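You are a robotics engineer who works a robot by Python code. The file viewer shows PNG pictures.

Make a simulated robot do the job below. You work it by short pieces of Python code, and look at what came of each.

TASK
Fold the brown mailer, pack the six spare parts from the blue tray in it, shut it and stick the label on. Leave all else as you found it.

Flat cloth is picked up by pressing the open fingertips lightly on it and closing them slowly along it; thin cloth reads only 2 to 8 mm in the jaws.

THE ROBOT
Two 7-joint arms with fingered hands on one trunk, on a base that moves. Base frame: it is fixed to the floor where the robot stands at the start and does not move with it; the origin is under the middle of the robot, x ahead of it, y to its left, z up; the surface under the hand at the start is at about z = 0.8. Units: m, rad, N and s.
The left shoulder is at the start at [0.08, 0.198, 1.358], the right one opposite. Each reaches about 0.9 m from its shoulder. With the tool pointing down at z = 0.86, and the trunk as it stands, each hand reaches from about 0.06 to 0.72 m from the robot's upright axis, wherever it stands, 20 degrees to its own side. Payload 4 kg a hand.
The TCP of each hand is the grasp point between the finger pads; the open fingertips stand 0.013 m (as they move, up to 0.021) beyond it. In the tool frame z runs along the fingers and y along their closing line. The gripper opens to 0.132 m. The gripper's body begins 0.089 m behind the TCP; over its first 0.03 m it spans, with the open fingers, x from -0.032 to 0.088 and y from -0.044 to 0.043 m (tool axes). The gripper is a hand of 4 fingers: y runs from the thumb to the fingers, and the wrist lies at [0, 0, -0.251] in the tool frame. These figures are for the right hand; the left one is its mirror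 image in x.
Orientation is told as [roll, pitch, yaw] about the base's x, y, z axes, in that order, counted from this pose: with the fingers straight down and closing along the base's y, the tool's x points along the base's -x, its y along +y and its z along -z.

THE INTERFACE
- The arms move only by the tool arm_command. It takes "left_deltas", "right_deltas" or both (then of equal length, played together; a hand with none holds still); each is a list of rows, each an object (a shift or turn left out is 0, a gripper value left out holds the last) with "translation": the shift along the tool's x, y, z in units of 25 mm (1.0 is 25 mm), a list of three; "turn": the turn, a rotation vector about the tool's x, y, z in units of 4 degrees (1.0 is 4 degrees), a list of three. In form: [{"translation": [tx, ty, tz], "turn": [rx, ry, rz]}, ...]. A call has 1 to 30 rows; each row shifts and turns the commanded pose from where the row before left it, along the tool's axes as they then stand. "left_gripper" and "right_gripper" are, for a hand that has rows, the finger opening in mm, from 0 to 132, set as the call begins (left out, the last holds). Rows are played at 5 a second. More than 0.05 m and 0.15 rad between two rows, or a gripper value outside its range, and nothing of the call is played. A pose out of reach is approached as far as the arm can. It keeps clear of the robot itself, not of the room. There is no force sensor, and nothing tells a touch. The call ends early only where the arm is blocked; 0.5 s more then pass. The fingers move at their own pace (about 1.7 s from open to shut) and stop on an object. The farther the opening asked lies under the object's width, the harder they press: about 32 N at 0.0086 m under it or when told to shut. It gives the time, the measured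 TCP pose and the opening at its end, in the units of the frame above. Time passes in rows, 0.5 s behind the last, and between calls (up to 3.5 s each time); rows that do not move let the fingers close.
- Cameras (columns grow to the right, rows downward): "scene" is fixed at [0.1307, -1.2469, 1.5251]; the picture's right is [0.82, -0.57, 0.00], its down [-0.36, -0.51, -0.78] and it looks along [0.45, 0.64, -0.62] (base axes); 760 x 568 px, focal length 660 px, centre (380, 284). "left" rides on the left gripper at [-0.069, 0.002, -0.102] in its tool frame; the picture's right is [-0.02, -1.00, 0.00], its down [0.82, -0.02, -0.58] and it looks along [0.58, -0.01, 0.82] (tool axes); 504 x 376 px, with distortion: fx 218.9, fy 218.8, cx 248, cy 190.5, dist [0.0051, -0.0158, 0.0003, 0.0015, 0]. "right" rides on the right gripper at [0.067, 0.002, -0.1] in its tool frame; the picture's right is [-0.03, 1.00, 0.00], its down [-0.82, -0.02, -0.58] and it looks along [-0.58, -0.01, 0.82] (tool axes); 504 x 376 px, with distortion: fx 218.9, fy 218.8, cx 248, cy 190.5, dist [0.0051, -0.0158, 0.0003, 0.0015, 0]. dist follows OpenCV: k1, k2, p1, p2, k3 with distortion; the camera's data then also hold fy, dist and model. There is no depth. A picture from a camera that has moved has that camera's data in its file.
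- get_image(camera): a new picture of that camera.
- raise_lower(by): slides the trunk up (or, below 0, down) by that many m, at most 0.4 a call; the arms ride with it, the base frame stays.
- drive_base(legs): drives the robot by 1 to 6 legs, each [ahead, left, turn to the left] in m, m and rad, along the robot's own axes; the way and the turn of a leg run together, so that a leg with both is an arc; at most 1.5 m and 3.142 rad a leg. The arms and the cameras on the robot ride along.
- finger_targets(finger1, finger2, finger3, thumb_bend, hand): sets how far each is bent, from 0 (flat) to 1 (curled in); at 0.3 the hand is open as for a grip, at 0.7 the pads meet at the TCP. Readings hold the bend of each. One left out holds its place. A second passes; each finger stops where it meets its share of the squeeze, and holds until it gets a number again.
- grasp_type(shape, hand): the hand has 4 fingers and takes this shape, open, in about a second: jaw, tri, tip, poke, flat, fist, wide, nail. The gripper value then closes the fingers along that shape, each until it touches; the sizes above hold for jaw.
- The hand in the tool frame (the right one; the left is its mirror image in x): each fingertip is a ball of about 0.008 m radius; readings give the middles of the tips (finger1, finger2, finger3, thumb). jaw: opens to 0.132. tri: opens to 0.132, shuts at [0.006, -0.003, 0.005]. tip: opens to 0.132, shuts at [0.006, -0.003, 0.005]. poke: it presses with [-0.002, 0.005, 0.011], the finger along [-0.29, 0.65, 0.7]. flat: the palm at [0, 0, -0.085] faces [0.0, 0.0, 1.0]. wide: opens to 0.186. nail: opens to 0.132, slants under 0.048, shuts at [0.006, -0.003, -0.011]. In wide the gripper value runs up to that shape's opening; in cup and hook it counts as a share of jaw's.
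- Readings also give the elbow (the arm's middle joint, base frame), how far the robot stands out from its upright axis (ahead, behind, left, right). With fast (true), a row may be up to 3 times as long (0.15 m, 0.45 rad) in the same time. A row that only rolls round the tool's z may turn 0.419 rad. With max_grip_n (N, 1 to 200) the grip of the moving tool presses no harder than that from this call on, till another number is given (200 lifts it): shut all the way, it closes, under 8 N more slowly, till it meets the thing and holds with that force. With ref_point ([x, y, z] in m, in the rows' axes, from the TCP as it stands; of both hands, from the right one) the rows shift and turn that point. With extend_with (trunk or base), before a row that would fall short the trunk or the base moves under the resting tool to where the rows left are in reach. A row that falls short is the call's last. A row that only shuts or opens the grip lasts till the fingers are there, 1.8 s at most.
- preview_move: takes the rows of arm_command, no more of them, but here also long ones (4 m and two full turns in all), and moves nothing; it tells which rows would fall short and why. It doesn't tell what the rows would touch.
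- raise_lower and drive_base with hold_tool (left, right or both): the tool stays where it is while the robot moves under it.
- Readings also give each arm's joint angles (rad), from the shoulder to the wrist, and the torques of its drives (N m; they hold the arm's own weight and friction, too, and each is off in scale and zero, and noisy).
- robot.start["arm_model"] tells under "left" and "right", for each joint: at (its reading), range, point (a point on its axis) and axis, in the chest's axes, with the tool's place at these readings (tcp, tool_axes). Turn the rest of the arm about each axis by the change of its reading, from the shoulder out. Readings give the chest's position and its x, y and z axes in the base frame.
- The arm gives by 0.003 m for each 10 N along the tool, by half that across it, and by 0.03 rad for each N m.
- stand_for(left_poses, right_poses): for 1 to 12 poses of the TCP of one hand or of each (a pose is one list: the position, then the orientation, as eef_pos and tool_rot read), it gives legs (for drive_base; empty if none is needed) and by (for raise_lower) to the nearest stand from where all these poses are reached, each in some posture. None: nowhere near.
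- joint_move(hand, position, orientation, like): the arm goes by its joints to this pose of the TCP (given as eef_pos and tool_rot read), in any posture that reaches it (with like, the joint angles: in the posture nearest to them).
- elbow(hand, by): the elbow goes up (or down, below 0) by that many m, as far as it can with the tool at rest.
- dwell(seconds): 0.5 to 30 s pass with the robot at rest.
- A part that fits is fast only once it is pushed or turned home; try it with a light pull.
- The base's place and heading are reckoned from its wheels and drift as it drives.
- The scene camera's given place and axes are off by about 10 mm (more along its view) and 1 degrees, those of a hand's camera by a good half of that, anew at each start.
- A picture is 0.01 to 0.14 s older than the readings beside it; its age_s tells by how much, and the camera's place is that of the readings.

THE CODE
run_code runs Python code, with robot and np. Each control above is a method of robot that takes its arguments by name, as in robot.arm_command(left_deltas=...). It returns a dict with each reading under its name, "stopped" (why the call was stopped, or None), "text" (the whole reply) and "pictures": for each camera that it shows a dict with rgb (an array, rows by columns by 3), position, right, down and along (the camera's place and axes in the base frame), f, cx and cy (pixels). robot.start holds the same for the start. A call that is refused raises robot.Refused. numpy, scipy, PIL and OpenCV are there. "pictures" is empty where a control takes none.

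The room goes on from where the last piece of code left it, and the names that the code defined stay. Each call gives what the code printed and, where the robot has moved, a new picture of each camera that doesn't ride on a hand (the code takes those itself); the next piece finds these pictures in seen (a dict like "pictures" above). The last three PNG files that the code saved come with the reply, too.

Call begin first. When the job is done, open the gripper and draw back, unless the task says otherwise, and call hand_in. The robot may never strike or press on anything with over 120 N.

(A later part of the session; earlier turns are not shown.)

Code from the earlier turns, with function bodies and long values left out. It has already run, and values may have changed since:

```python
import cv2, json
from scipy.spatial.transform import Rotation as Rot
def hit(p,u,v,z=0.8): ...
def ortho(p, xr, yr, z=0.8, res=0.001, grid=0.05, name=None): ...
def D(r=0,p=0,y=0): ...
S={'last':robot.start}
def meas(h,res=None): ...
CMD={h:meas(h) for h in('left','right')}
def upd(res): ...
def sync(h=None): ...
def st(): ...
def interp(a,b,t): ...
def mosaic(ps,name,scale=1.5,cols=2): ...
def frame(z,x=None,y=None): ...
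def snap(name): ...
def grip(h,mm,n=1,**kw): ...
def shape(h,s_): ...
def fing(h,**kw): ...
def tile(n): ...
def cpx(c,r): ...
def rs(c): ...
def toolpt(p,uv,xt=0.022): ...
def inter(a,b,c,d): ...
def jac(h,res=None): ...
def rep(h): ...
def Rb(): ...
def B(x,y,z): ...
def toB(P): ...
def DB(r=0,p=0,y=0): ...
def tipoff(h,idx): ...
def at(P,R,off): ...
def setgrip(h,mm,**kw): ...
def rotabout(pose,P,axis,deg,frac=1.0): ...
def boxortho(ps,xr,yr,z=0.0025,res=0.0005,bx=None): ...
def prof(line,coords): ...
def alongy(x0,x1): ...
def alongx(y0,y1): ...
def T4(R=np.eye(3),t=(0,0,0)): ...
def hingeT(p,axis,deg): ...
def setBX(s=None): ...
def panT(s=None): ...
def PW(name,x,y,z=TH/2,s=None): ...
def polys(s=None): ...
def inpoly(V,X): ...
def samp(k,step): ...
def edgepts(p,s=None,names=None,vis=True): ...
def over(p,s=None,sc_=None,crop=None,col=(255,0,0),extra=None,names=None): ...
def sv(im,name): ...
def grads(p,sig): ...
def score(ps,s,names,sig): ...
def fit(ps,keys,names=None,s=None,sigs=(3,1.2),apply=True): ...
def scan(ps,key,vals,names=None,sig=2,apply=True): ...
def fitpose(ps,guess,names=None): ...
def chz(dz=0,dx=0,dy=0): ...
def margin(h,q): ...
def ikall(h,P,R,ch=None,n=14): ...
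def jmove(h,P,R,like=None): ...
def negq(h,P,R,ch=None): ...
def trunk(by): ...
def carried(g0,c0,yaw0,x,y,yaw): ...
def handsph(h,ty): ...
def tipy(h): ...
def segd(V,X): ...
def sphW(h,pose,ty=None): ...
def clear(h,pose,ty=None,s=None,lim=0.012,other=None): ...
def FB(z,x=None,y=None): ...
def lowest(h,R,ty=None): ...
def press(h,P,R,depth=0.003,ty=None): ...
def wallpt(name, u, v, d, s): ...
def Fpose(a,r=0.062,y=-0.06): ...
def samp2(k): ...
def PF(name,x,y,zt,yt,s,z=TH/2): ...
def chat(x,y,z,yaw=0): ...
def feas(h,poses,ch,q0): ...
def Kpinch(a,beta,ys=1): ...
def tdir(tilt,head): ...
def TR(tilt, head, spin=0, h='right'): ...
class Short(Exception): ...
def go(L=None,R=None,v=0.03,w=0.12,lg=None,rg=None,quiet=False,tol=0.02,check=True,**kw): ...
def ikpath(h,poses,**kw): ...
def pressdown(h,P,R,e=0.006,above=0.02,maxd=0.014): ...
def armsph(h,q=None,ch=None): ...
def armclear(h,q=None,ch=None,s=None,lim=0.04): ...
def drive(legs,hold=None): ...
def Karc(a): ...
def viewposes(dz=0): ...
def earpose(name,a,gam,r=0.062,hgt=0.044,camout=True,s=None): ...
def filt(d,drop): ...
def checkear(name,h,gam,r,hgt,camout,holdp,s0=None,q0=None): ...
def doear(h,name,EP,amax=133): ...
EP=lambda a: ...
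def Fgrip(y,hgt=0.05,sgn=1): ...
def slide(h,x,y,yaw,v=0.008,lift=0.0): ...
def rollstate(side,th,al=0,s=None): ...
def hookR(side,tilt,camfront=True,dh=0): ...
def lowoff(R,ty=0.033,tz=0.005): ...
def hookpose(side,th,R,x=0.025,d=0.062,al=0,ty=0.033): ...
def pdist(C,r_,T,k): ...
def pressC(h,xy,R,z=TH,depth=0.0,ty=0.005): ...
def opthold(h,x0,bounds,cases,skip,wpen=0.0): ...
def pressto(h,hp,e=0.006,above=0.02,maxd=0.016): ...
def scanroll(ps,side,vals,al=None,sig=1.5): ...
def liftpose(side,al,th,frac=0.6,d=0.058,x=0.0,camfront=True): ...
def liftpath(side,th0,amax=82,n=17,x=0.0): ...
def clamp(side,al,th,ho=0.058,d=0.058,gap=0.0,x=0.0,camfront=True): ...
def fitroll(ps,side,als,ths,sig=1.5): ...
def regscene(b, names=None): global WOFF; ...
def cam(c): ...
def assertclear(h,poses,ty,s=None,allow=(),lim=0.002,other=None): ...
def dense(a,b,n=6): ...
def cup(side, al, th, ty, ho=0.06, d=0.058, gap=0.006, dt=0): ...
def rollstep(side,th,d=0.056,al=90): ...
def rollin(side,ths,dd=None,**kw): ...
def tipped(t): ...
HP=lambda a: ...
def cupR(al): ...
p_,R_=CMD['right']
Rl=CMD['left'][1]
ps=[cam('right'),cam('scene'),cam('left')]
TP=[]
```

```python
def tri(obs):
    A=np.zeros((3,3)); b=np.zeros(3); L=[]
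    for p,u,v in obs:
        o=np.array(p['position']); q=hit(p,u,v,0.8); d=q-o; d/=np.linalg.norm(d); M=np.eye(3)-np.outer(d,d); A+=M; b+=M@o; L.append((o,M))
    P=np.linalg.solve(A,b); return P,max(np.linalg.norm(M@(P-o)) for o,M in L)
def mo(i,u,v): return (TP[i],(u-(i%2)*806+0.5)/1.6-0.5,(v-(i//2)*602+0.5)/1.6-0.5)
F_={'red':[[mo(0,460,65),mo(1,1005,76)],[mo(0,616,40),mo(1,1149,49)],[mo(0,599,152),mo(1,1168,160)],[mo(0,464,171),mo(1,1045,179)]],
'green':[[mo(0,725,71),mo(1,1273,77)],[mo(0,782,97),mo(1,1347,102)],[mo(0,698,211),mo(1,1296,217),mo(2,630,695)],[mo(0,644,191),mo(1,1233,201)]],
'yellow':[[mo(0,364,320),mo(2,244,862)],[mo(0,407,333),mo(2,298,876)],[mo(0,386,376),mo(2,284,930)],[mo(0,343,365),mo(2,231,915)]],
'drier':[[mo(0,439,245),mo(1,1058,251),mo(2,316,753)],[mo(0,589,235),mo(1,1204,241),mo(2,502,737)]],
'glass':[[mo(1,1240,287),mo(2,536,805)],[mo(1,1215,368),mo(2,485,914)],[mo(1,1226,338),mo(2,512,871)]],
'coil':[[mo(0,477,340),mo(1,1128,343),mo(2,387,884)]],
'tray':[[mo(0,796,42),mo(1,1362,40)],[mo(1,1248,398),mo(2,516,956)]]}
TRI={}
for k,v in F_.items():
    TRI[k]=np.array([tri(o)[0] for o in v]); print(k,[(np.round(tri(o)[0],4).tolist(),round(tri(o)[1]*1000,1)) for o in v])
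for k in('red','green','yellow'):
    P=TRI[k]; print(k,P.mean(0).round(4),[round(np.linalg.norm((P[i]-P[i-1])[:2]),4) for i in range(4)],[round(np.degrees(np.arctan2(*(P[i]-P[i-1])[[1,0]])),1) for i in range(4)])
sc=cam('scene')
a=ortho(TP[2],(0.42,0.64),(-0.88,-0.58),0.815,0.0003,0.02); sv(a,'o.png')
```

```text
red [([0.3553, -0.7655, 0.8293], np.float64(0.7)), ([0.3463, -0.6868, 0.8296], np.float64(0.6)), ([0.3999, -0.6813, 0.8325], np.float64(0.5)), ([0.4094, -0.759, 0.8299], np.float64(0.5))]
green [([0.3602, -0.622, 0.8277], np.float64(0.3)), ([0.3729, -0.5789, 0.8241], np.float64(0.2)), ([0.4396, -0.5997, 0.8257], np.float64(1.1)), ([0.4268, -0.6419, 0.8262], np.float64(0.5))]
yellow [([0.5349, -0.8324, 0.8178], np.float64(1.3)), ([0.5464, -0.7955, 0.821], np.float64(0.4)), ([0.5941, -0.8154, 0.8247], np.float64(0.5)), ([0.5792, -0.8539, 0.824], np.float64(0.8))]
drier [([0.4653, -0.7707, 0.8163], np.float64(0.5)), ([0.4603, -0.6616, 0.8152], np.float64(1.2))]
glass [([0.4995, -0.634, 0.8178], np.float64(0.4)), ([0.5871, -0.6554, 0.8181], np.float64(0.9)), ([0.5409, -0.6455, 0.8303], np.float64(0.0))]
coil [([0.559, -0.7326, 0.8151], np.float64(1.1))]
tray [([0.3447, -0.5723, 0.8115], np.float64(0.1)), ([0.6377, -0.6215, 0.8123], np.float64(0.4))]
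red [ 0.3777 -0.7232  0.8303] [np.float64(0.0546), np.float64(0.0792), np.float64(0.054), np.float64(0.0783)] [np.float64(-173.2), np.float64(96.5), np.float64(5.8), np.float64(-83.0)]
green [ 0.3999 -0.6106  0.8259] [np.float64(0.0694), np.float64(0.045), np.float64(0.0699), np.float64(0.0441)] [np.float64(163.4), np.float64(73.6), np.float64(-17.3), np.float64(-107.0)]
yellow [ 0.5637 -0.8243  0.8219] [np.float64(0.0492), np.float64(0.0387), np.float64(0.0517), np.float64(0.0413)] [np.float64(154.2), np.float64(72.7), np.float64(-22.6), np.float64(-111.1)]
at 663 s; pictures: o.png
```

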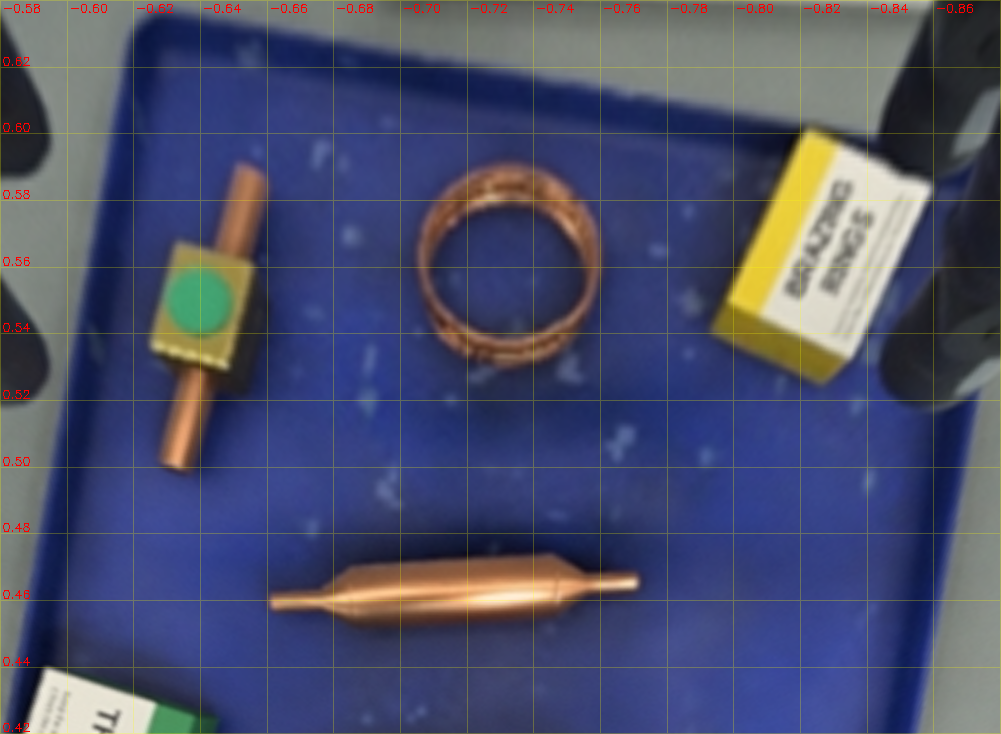

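```python
setgrip('right',60)
go(R=[(np.array([0.38,-0.68,0.95]),D(0,0,0)),(np.array([0.36,-0.40,0.95]),D(0,0,0))],v=0.035,quiet=True); upd(robot.dwell(seconds=0.5)); a=cam('right')
go(R=(np.array([0.35,-0.30,0.95]),D(0,0,0)),v=0.035); upd(robot.dwell(seconds=0.5)); b=cam('right')
fit([a,b],['x','y','yaw']); fit([a,b],['x','y','yaw','F','K','lid'])
mosaic([over(a),over(b)],'m.png',scale=0.8)
def Rt(tilt,yaw): return Rb()@Rot.from_euler('y',-tilt,degrees=True).as_matrix()@D(0,0,yaw)
PL={'drier':(B(0.052,0,0.025),Rt(22,90),0.024),'glass':(B(-0.032,0,0.024),Rt(0,90),0.025),'coil':(B(0.012,0.027,0.018),Rt(0,0),0.038),
    'yellow':(B(0.012,-0.043,0.02),Rt(0,0),0.034),'red':(B(0,0.087,0.024),Rt(0,90),0.054),'green':(B(0,-0.091,0.023),Rt(0,90),0.049)}
for k,(P,R,ty) in PL.items(): print(k,clear('right',(P,R),ty,lim=0.02),clear('right',(P+np.array([0,0,0.04]),R),ty,lim=0.02))
```

```text
right 0.0598 [[0.018, 0.0381, 0.0056], [-0.018, 0.0384, 0.0049], [-0.0182, -0.0378, 0.0052], [0.0186, -0.0378, 0.0059]]
left [0.3481 0.0094 0.9793] rpy [  5.   17.6 147.9] err mm [-0.3  0.4 -2. ] deg [-0.1  0.1 -0.2] grip 0.0 q [ 0.86 -0.18  1.46  0.55  1.2  -2.35 -2.03]
right [ 0.3506 -0.2992  0.9462] rpy [-0.2  0.1  0. ] err mm [ 0.6  0.8 -3.8] deg [-0.2  0.1  0. ] grip 0.0597 q [-0.81  0.16  1.25  0.28  0.71 -2.09 -0.06]
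fit {'x': 0.38, 'y': -0.3316, 'yaw': -0.9} 767.0
fit {'x': 0.3796, 'y': -0.3292, 'yaw': -1.3, 'F': 88.3, 'K': 87.3, 'lid': -0.8} 821.6
drier {'base': 'f0T 2', 'K': 'f2d -2', 'lid': 'f2m 2', 'table': 'f0T 4'} {'K': 'f2d 4', 'lid': 'f2d 1'}
glass {'base': 'f0T 9', 'F': 'f1m 0', 'table': 'f0T 12'} {'F': 'f0m 8'}
coil {'base': 'f0T 2', 'table': 'f0T 4'} {}
yellow {'base': 'f0T 4', 'table': 'f0T 7'} {}
red {'base': 'f0T 8', 'oL': 'f1m 20', 'tL': 'f1p 13', 'iL': 'f1m 13', 'eFL': 'f1m 16', 'eKL': 'f2m 17', 'table': 'f0T 10'} {'tL': 'f1d 14', 'iL': 'f1d 14', 'eFL': 'f1d 17', 'eKL': 'f2d 19'}
green {'base': 'f0T 7', 'oR': 'f0m 16', 'tR': 'f3p 9', 'iR': 'f0m 9', 'eFR': 'f0m 12', 'eKR': 'f3m 13', 'table': 'f0T 9'} {'oR': 'f0d 17', 'tR': 'f0d 11', 'iR': 'f0d 10', 'eFR': 'f0d 13', 'eKR': 'f3d 15'}
at 672 s; pictures: scene, m.png
```

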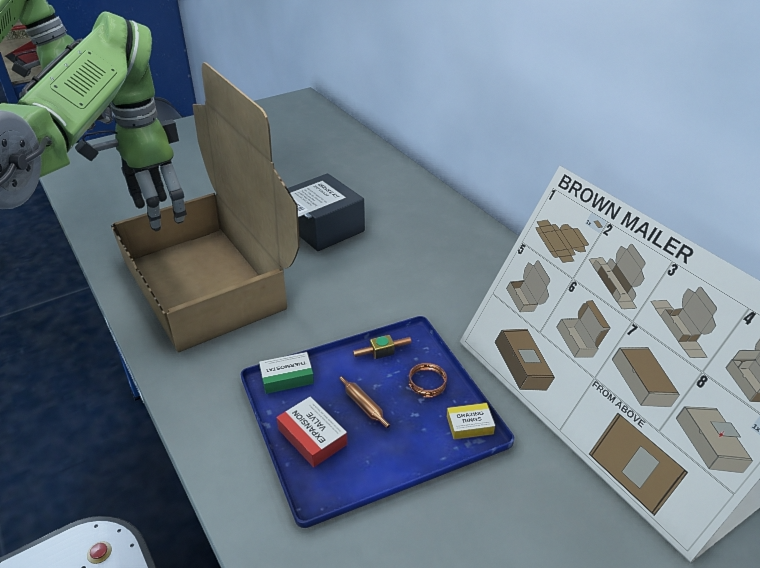

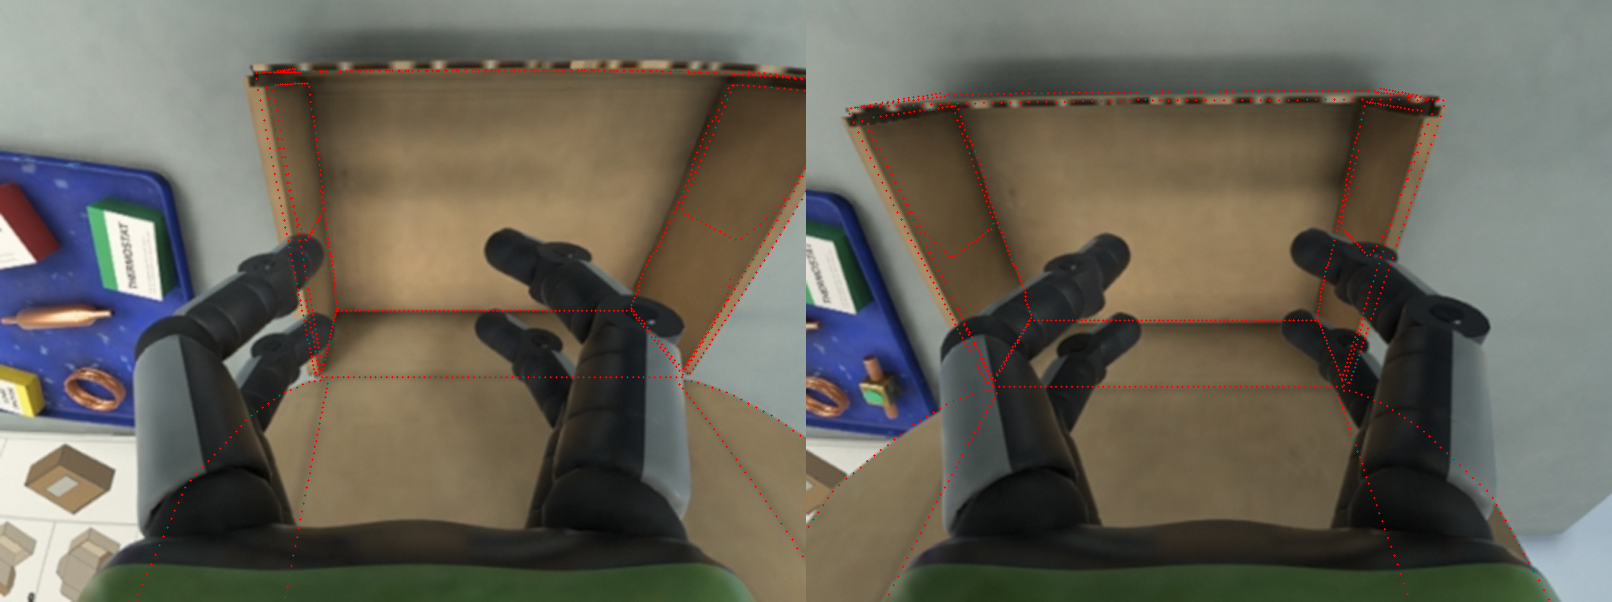

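```python
def fine(h,pose,v=0.01,tol=0.0012):
    key='L' if h=='left' else 'R'
    go(**{key:pose},v=v,quiet=True); e=meas(h)[0]-pose[0]
    if np.linalg.norm(e)>tol and np.linalg.norm(e)<0.006:
        go(**{key:(pose[0]-e,pose[1])},v=v,quiet=True); e=meas(h)[0]-pose[0]
    print(h,'at',np.round(meas(h)[0],4),'err',np.round(e*1000,1))
    return e
def hover(c,yaw,z=0.865,op=45,via=()):
    go(R=list(via)+[(np.array([c[0],c[1],0.94]),D(0,0,yaw))],v=0.035,w=0.15,rg=op,quiet=True)
    fine('right',(np.array([c[0],c[1],z]),D(0,0,yaw)),v=0.02); upd(robot.dwell(seconds=0.5))
    return cam('right')
def showgrasp(p,c,yaw,zt,ty,name='r.png',zo=None):
    R=D(0,0,yaw); pts=[np.array([c[0],c[1],zt])+R@np.array([sx*0.018,sy*ty,0]) for sx in(1,-1) for sy in(1,-1)]+[np.array([c[0],c[1],zt])]
    a=over(p,col=None,extra=pts); o=ortho(p,(c[0]-0.075,c[0]+0.075),(c[1]-0.075,c[1]+0.075),zo or zt,0.0002,0.02)
    for q in pts: cv2.circle(o,(int((c[1]+0.075-q[1])/0.0002),int((c[0]+0.075-q[0])/0.0002)),40 if q is not pts[-1] else 4,(0,255,0),1)
    mosaic([a,o],name,scale=0.8)
c=np.array([0.4628,-0.716]); yaw=92.6
p=hover(c,yaw,op=42,via=[(np.array([0.36,-0.60,0.95]),D(0,0,45))])
showgrasp(p,c,yaw,0.815,0.029)
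```

```text
right at [ 0.4626 -0.7157  0.864 ] err [-0.2  0.3 -1. ]
at 677 s; pictures: scene, r.png
```

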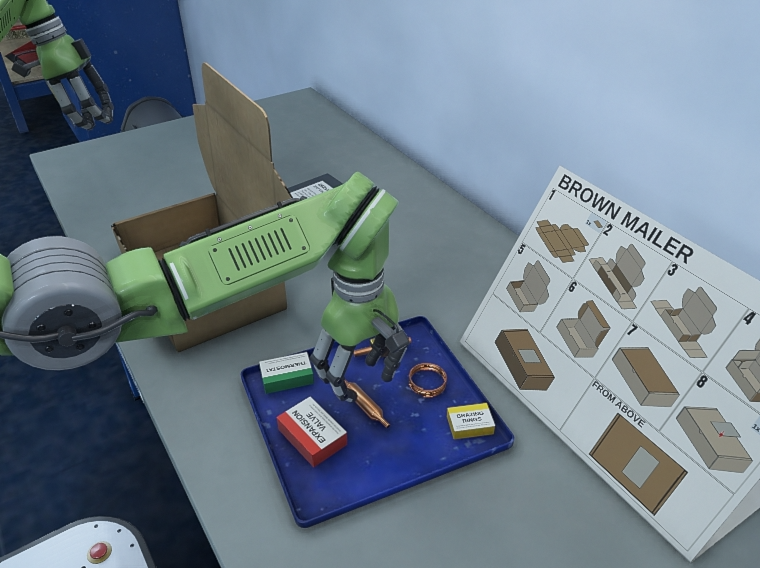

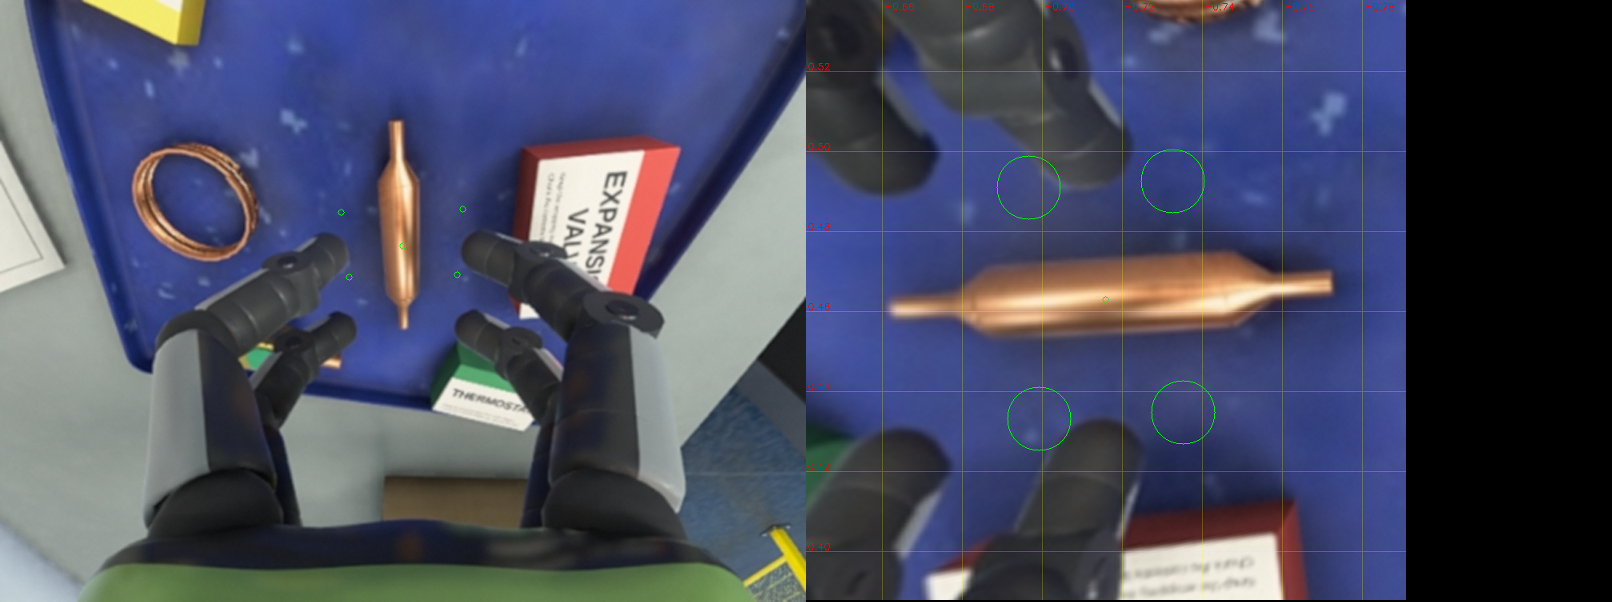

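```python
def px(p,u,v,s=1.6): return (p,(u+0.5)/s-0.5,(v+0.5)/s-0.5)
print(tri(F_['drier'][0]+[px(p,396,121)]),tri(F_['drier'][1]+[px(p,404,329)]))
def down(z,v=0.01):
    p_,R_=CMD['right']; go(R=(np.array([p_[0],p_[1],z]),R_),v=v,quiet=True); rep('right')
down(0.826); down(0.8205,0.005)
```

```text
(array([ 0.46639996, -0.7713641 ,  0.81403645]), np.float64(0.0010222512556046846)) (array([ 0.46040213, -0.66152139,  0.81504137]), np.float64(0.001205812794411675))
right cmd [ 0.4628 -0.716   0.826 ] err [ 0.5 -0.4  0.4] rot [-0.2  0.  -0. ] tipz [0.822  0.8207 0.8216 0.8211] w 0.0422 tq [-0.23, 12.84, 16.42, 9.05, 0.01, -0.05, -0.04]
right cmd [ 0.4628 -0.716   0.8205] err [-0.3  0.6 -0.2] rot [-0.1 -0.  -0.1] tipz [0.8158 0.8146 0.8156 0.815 ] w 0.0422 tq [-0.31, 13.39, 16.11, 8.91, -0.01, -0.12, -0.03]
at 679 s; pictures: scene
```

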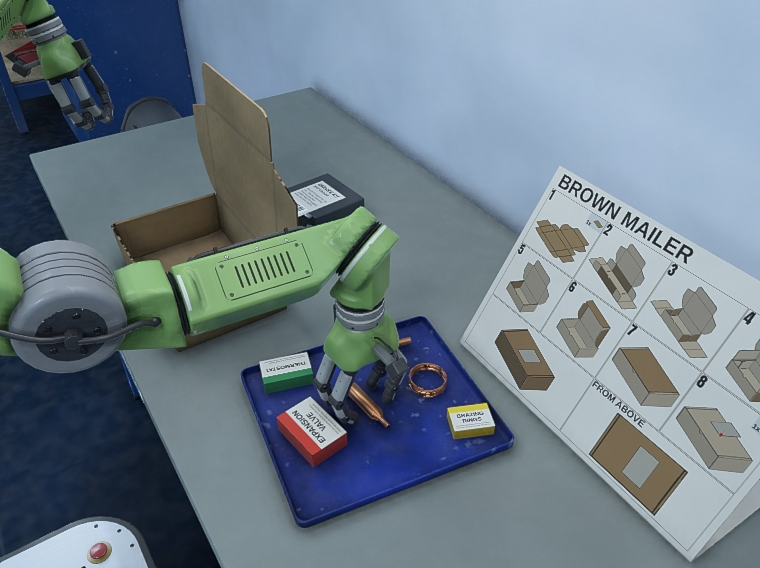

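```python
down(0.8185,0.005)
setgrip('right',0,max_grip_n=10); rep('right')
a=cam('right')
down(0.86,0.008); b=cam('right')
mosaic([a,b],'m.png',scale=1.5)
```

```text
right cmd [ 0.4628 -0.716   0.8185] err [ 1.1 -0.4 -0.1] rot [-0.1 -0.1 -0. ] tipz [0.8139 0.8126 0.8135 0.8132] w 0.0422 tq [0.19, 12.44, 14.97, 7.84, -0.09, -0.13, -0.04]
right 0.016 [[0.0184, 0.0161, 0.0054], [-0.0178, 0.0143, 0.0044], [-0.0178, -0.0149, 0.0053], [0.0184, -0.0134, 0.0049]]
right cmd [ 0.4628 -0.716   0.8185] err [ 1.  -0.6 -0.6] rot [-0.2 -0.1 -0.1] tipz [0.8125 0.8134 0.8126 0.8131] w 0.016 tq [-0.23, 12.96, 15.31, 8.17, 0.04, -0.12, -0.04]
right cmd [ 0.4628 -0.716   0.86  ] err [-0.8 -1.8 -0.1] rot [-0.2 -0.1 -0.1] tipz [0.8545 0.8554 0.8546 0.8551] w 0.016 tq [-0.15, 13.56, 16.28, 9.04, 0.06, -0.16, -0.01]
at 684 s; pictures: scene, m.png
```

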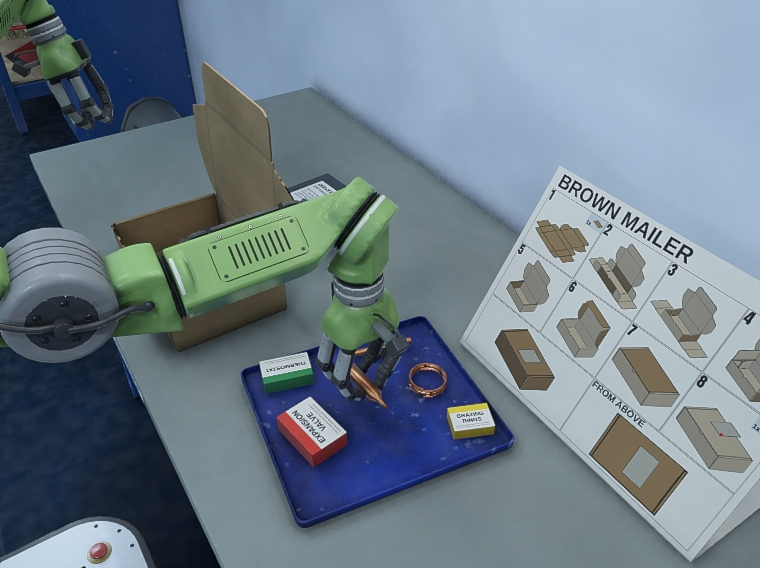

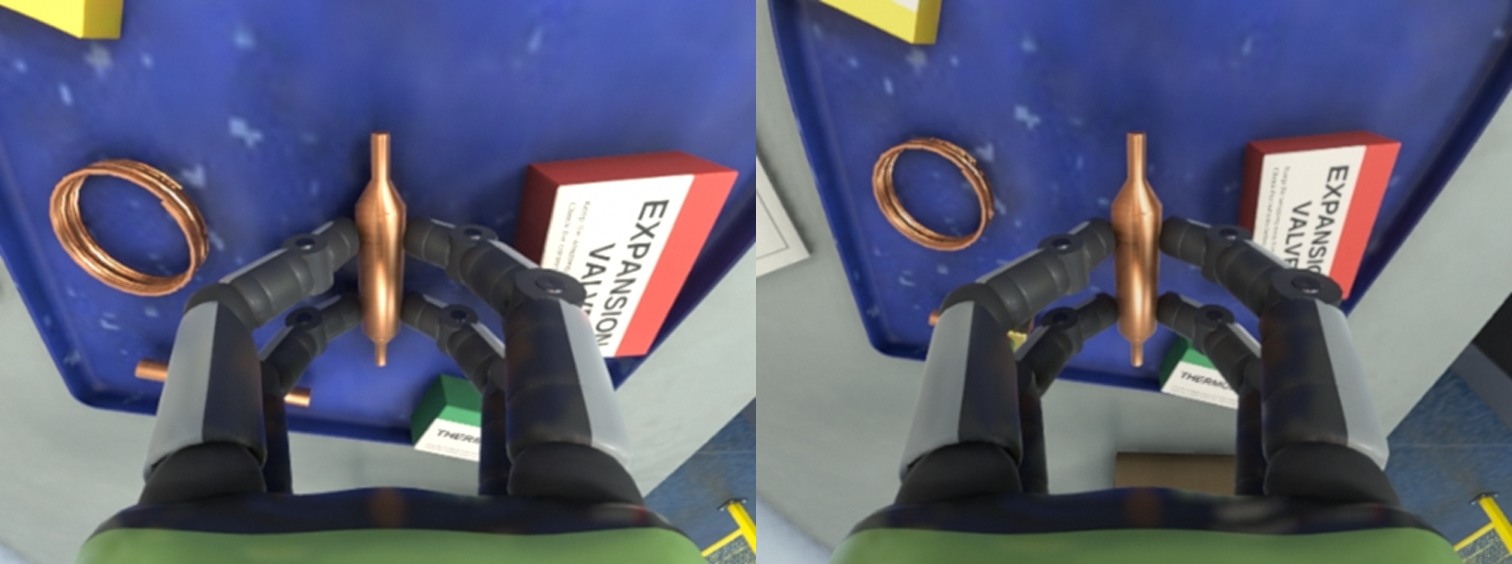

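```python
def tobox(bx,by,yaw,ty,zc=0.93,zh=0.06):
    p_,R_=CMD['right']; Rg=Rt(0,yaw); P=B(bx,by,zc-0.8)
    W=[(np.array([p_[0],p_[1],zc]),R_)]
    if p_[0]>0.40: W.append((np.array([0.375,min(p_[1]+0.08,-0.64),zc]),interp((p_,R_),(P,Rg),0.6)[1]))
    W+=[(np.array([0.37,-0.55,zc]),Rg),(P,Rg),(B(bx,by,zh),Rg)]
    allp=[interp(W[i],W[i+1],t) for i in range(len(W)-1) for t in np.linspace(0,1,8)]
    assertclear('right',allp,ty,lim=0.004)
    go(R=W[:-1],v=0.025,w=0.12,quiet=True); go(R=W[-1],v=0.015,quiet=True); rep('right')
print(clear('right',(B(0.028,0,0.016),Rt(0,90)),0.024,lim=0.02))
tobox(0.027,0,90,0.02)
down(0.822,0.008); down(0.8168,0.004)
sv(over(cam('right')),'r.png')
```

```text
{'base': 'f0T 2', 'K': 'f2m 5', 'lid': 'f3p 13', 'table': 'f0T 4'}
right cmd [ 0.4066 -0.3298  0.86  ] err [-0.3  0.1 -3.2] rot [-0.1 -0.1  0.1] tipz [0.8514 0.8511 0.8514 0.852 ] w 0.0165 tq [-0.72, 16.34, 16.91, 8.92, 0.05, -0.16, -0.02]
right cmd [ 0.4066 -0.3298  0.822 ] err [ 0.2 -0.8 -2.5] rot [-0.1 -0.1  0.1] tipz [0.8141 0.8138 0.8141 0.8147] w 0.0165 tq [-0.64, 16.41, 16.66, 9.13, 0.01, -0.08, -0.03]
right cmd [ 0.4066 -0.3298  0.8168] err [ 0.7  0.9 -0.6] rot [ 0.1 -0.2  0.2] tipz [0.8124 0.8106 0.8116 0.8113] w 0.0166 tq [-1.15, 15.56, 13.9, 6.41, 0.14, -0.04, -0.05]
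at 692 s; pictures: scene, r.png
```

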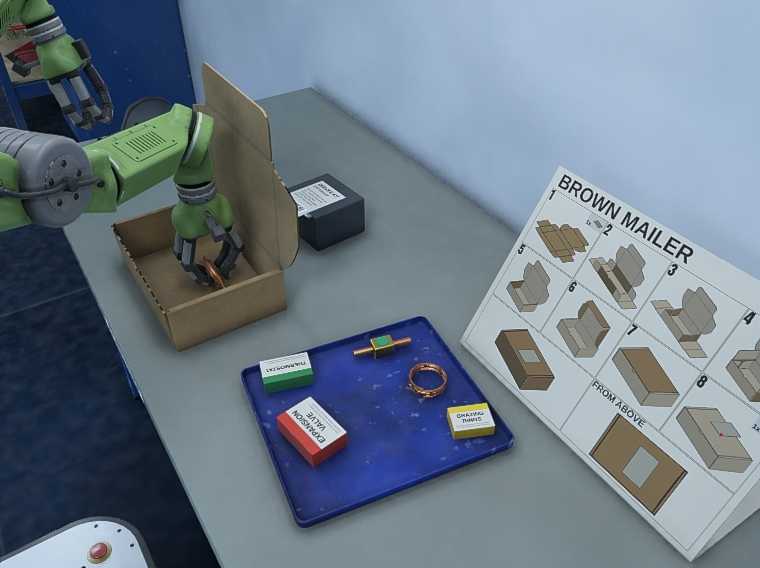

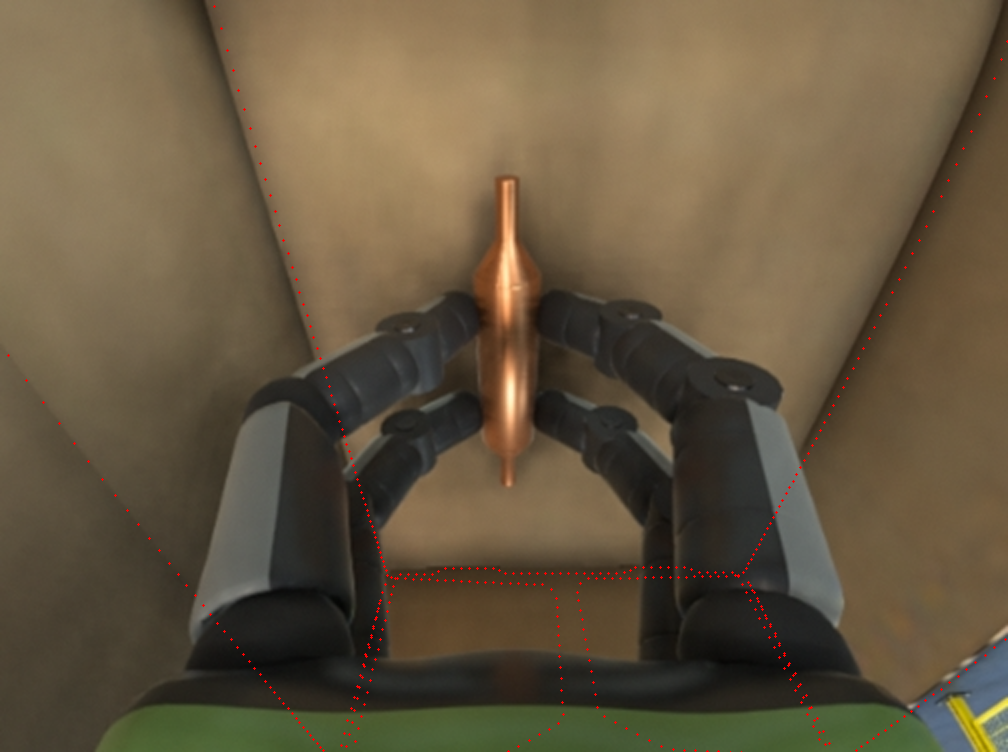

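```python
down(0.8188,0.004); setgrip('right',30); down(0.93,0.015); a=cam('right')
c=np.array([0.5637,-0.8243]); yaw=-23.5
p=hover(c,yaw,op=56,via=[(np.array([0.37,-0.55,0.94]),D(0,0,60)),(np.array([0.38,-0.66,0.94]),D(0,0,20))])
showgrasp(p,c,yaw,0.822,0.036); sv(over(a),'a.png')
```

```text
right cmd [ 0.4066 -0.3298  0.8188] err [ 0.1  0.  -0.6] rot [-0.1 -0.1  0.2] tipz [0.8145 0.8126 0.8126 0.8133] w 0.0166 tq [-0.46, 17.61, 16.09, 8.58, 0.0, -0.09, -0.02]
right 0.0307 [[0.0174, 0.0236, 0.0048], [-0.0182, 0.023, 0.0049], [-0.0185, -0.0231, 0.0054], [0.0192, -0.0232, 0.0044]]
right cmd [ 0.4066 -0.3298  0.93  ] err [ 0.1  1.6 -0.7] rot [-0.1 -0.1  0.2] tipz [0.9245 0.9244 0.9239 0.9249] w 0.0307 tq [-0.1, 16.59, 16.96, 8.28, 0.04, -0.2, -0.04]
right at [ 0.5627 -0.8231  0.8667] err [-1.   1.2  1.7]
at 705 s; pictures: scene, r.png, a.png
```

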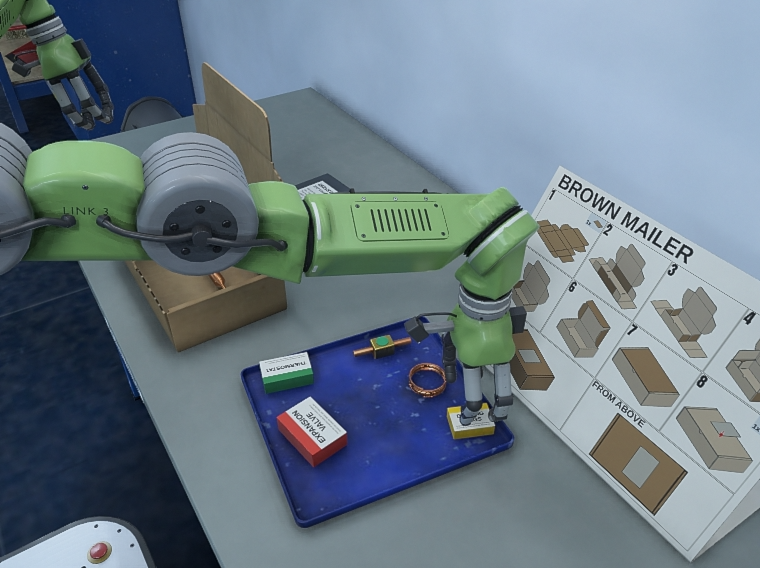

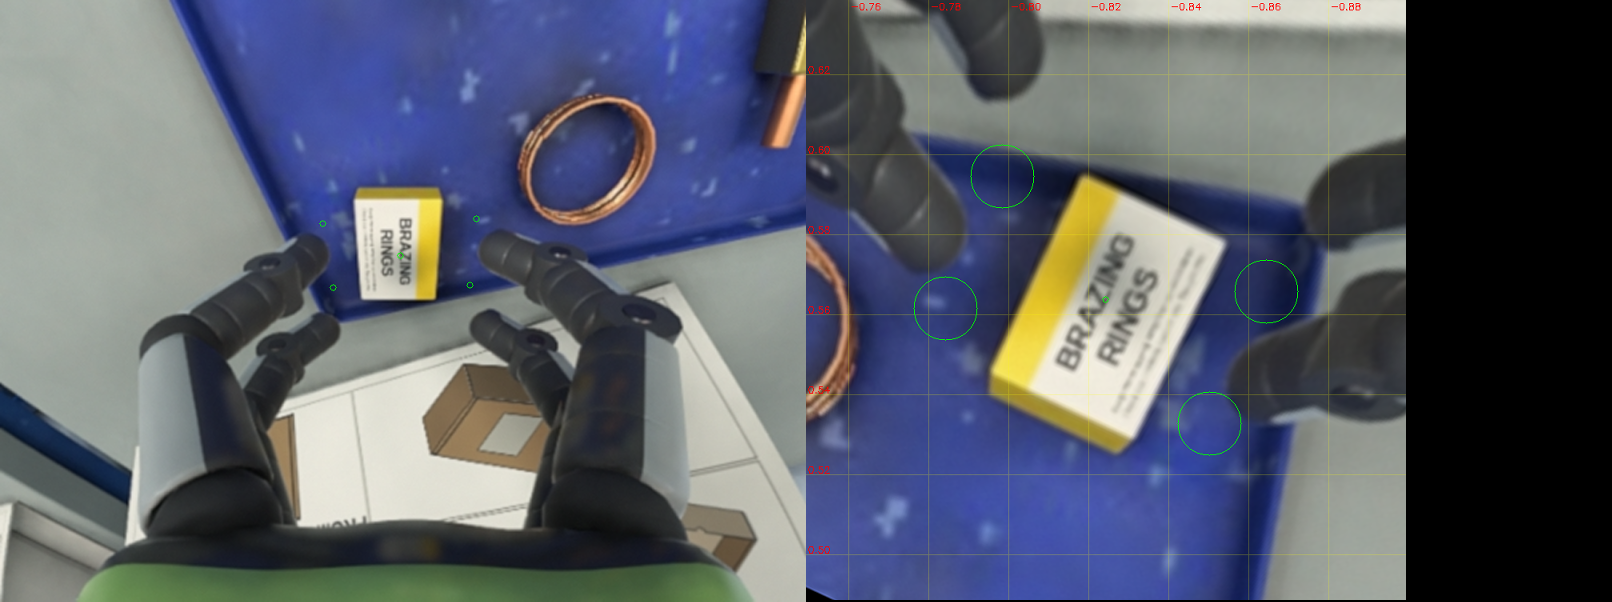

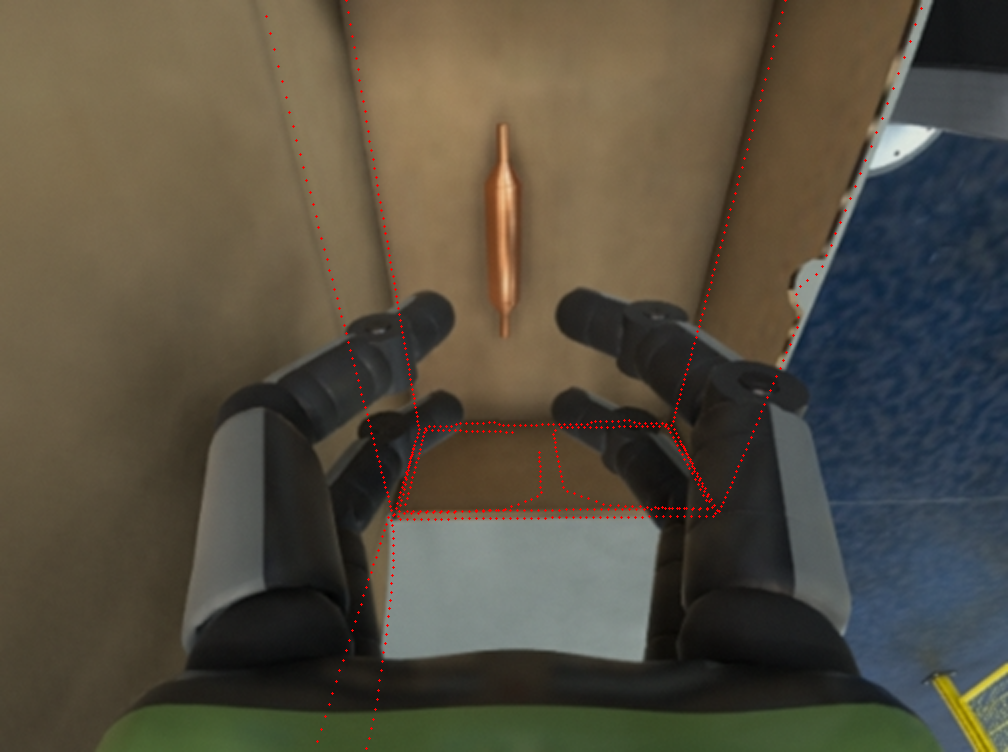

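```python
fine('right',(np.array([0.5622,-0.8247,0.835]),D(0,0,-24.5)))
down(CMD['right'][0][2]-0.014,0.006)
setgrip('right',0,max_grip_n=10); rep('right'); zpick=meas('right')[0][2]
a=cam('right')
down(0.86,0.008); b=cam('right')
mosaic([a,b],'m.png',scale=1.5)
```

```text
['right hand out of reach, approached as far as the arm can: row 4 (row 4: the arm is stretched; short by 0.004 m and 0.0 rad)']
left [0.3497 0.0089 0.9791] rpy [  5.   17.6 147.9] err mm [ 1.3 -0.1 -2.2] deg [-0.1  0.1 -0.2] grip 0.0 q [ 0.86 -0.19  1.5   0.49  1.16 -2.3  -2.08]
right [ 0.5637 -0.825   0.839 ] rpy [ -0.1  -0.2 -24.4] err mm [ 1.5 -0.3  4. ] deg [-0.1 -0.2  0.1] grip 0.0556 q [ 0.27  1.06 -0.01  0.19  0.42 -1.47 -1.  ]
Traceback (most recent call last):
  File "code120", line 1, in <module>
    fine('right',(np.array([0.5622,-0.8247,0.835]),D(0,0,-24.5)))
    ~~~~^^^^^^^^^^^^^^^^^^^^^^^^^^^^^^^^^^^^^^^^^^^^^^^^^^^^^^^^^
  File "code115", line 3, in fine
    go(**{key:pose},v=v,quiet=True); e=meas(h)[0]-pose[0]
    ~~^^^^^^^^^^^^^^^^^^^^^^^^^^^^^
  File "code49", line 23, in go
    raise Short('ended short %s'%bad)
Short: ended short []
at 707 s; pictures: scene
```

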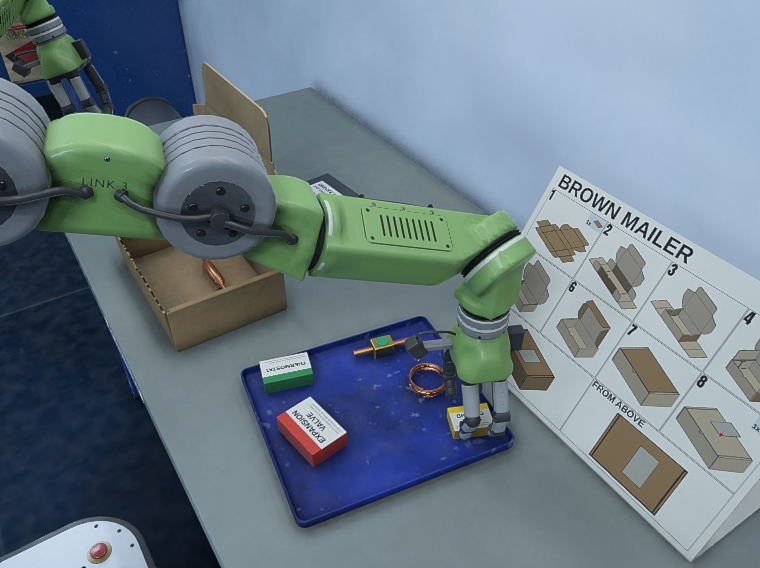

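```python
down(0.875,0.012)
print(S['last']['chest position'])
upd(robot.raise_lower(by=-0.04,hold_tool='right')); sync(); print(S['last']['chest position'])
drive([[0.03,0,0]],hold='right'); st()
c=np.array([0.5622,-0.8247]); yaw=-24.5
fine('right',(np.array([c[0],c[1],0.862]),D(0,0,yaw))); upd(robot.dwell(seconds=0.5)); p=cam('right')
showgrasp(p,c,yaw,0.822,0.036)
```

```text
right cmd [ 0.5637 -0.825   0.875 ] err [ 0.8  0.3 -0.5] rot [-0.  -0.1  0. ] tipz [0.869  0.8702 0.87   0.8688] w 0.0556 tq [0.02, 19.72, 16.24, 8.04, 0.07, -0.19, -0.03]
[-0.0784, -0.4647, 1.3698]
[-0.0778, -0.4645, 1.3398]
base [-0.0535, -0.4659, -0.014] [-0.0489, -0.4661, 1.3401] []
left [0.3795 0.0067 0.9404] rpy [  4.7  17.5 147.9] err mm [0. 0. 0.] deg [0. 0. 0.] grip 0.0 q [ 0.86 -0.18  1.38  0.6   1.16 -2.29 -2.08]
right [ 0.5609 -0.8264  0.8758] rpy [ -0.1  -0.2 -24.5] err mm [0. 0. 0.] deg [0. 0. 0.] grip 0.0556 q [ 0.28  0.52  0.6   0.48  0.63 -1.95 -0.8 ]
right at [ 0.5629 -0.8246  0.863 ] err [0.7 0.1 1. ]
at 713 s; pictures: scene, r.png
```

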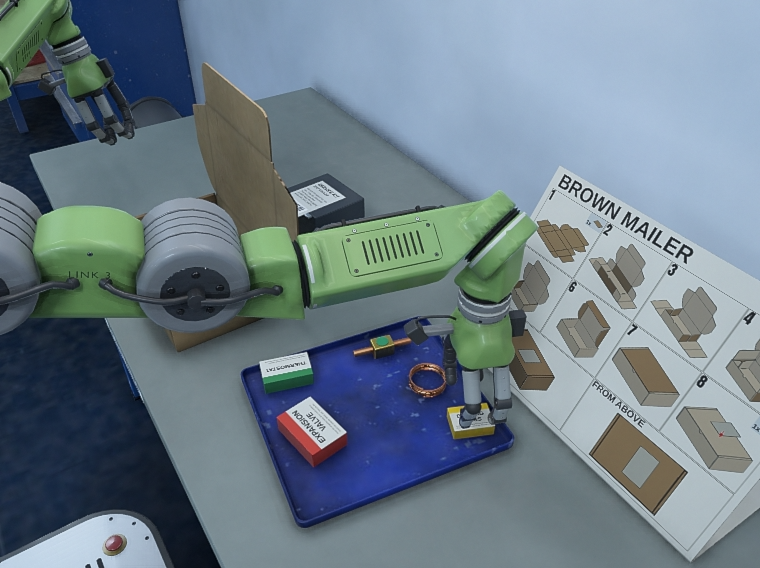

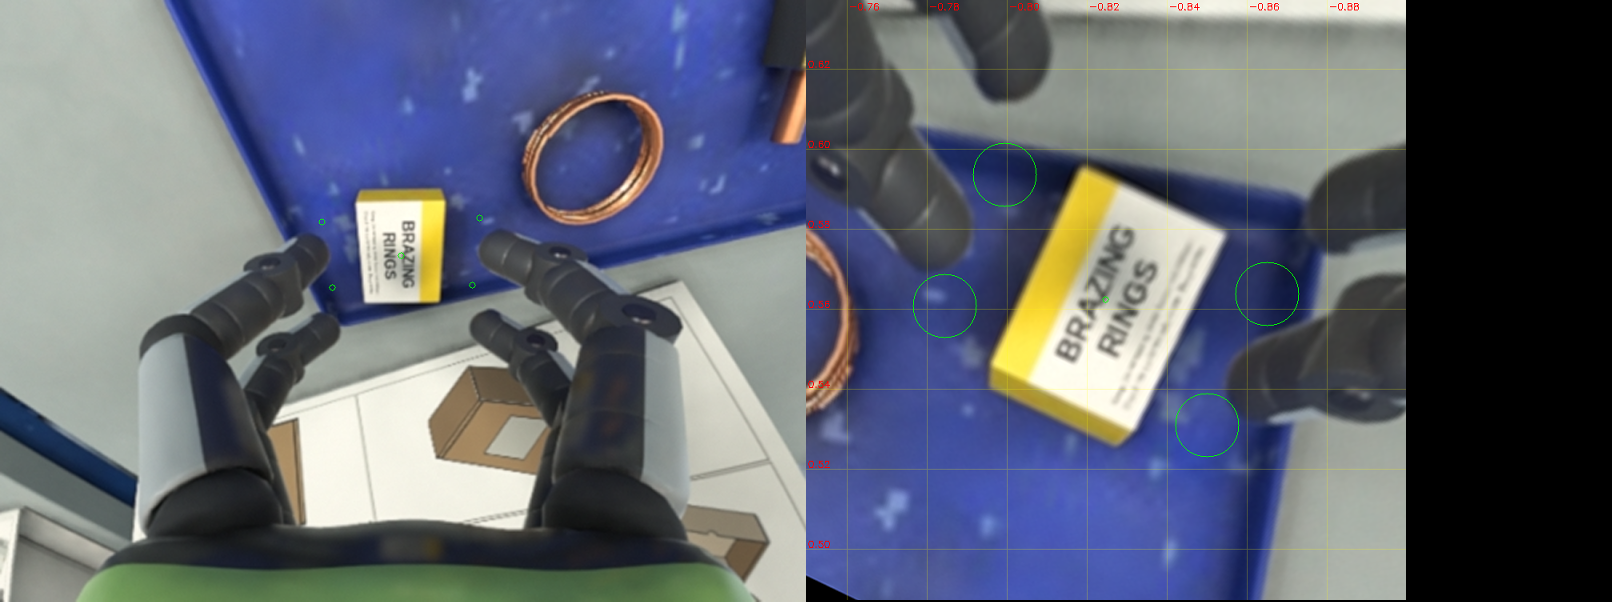

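```python
fine('right',(np.array([0.5622,-0.8247,0.835]),D(0,0,-24.5)))
down(CMD['right'][0][2]-0.014,0.006)
setgrip('right',0,max_grip_n=10); rep('right'); zpick=meas('right')[0][2]
a=cam('right')
down(0.86,0.008); b=cam('right')
mosaic([a,b],'m.png',scale=1.5)
```

```text
right at [ 0.5617 -0.8233  0.8356] err [-0.5  1.4  0.6]
right cmd [ 0.561  -0.823   0.8234] err [ 2.1 -0.8 -0.2] rot [-0.2 -0.1 -0.1] tipz [0.8176 0.8187 0.8188 0.8177] w 0.0556 tq [0.02, 17.72, 16.74, 8.57, 0.05, -0.27, -0.03]
right 0.0366 [[0.0187, 0.0258, 0.0046], [-0.0181, 0.0252, 0.0046], [-0.018, -0.0246, 0.0051], [0.0195, -0.0253, 0.0054]]
right cmd [ 0.561  -0.823   0.8234] err [ 1.8 -0.9 -0.3] rot [-0.2 -0.1 -0.1] tipz [0.8184 0.8185 0.8181 0.8177] w 0.0366 tq [-0.48, 18.46, 16.9, 8.96, 0.05, -0.15, 0.0]
right cmd [ 0.561 -0.823  0.86 ] err [ 1.   0.  -0.4] rot [-0.   0.2 -0.1] tipz [0.855  0.8549 0.8545 0.8543] w 0.0366 tq [-0.08, 18.62, 17.39, 8.65, 0.14, -0.22, -0.04]
at 719 s; pictures: scene, m.png
```

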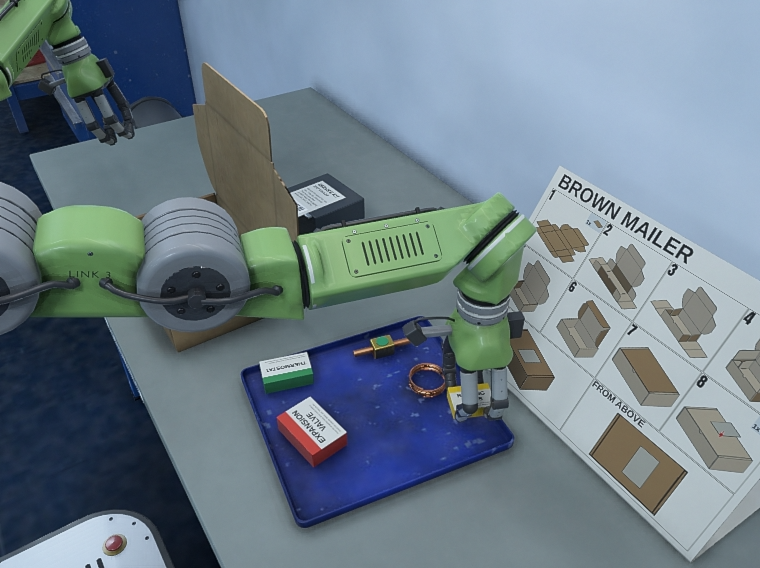

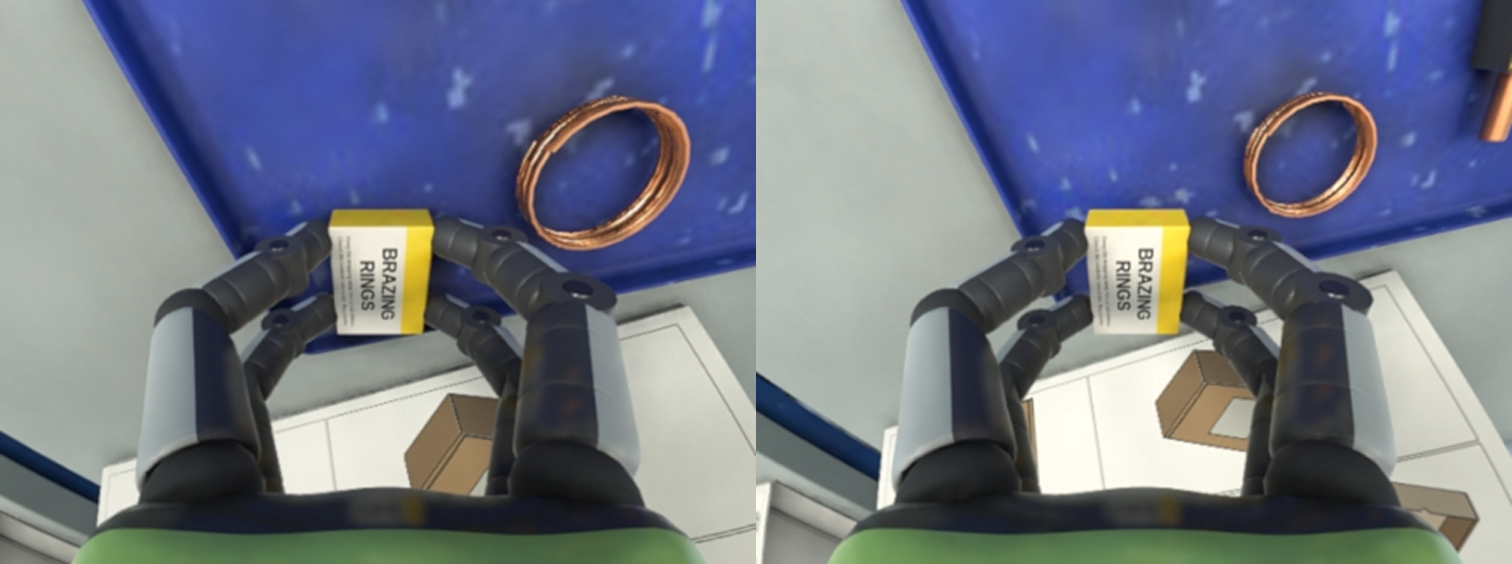

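```python
tobox(-0.016,-0.040,0,0.028,zc=0.92)
upd(robot.dwell(seconds=0.5)); a=cam('right'); fit([a],['x','y','yaw'],apply=False)
down(0.8265,0.008)
b=cam('right')
mosaic([over(a),over(b)],'m.png',scale=0.8)
```

```text
right cmd [ 0.3628 -0.3689  0.86  ] err [ 2.9  0.9 -2.6] rot [-0.1  0.1 -0.1] tipz [0.8528 0.8527 0.8521 0.8521] w 0.0366 tq [-0.21, 11.8, 17.17, 9.25, 0.06, -0.14, -0.03]
fit {'x': 0.3817, 'y': -0.3345, 'yaw': -0.4} 323.6
right cmd [ 0.3628 -0.3689  0.8265] err [ 2.8  1.  -2.2] rot [-0.1  0.1 -0.1] tipz [0.8197 0.8196 0.819  0.819 ] w 0.0366 tq [-0.32, 12.31, 17.21, 9.4, 0.03, -0.13, -0.06]
at 729 s; pictures: scene, m.png
```

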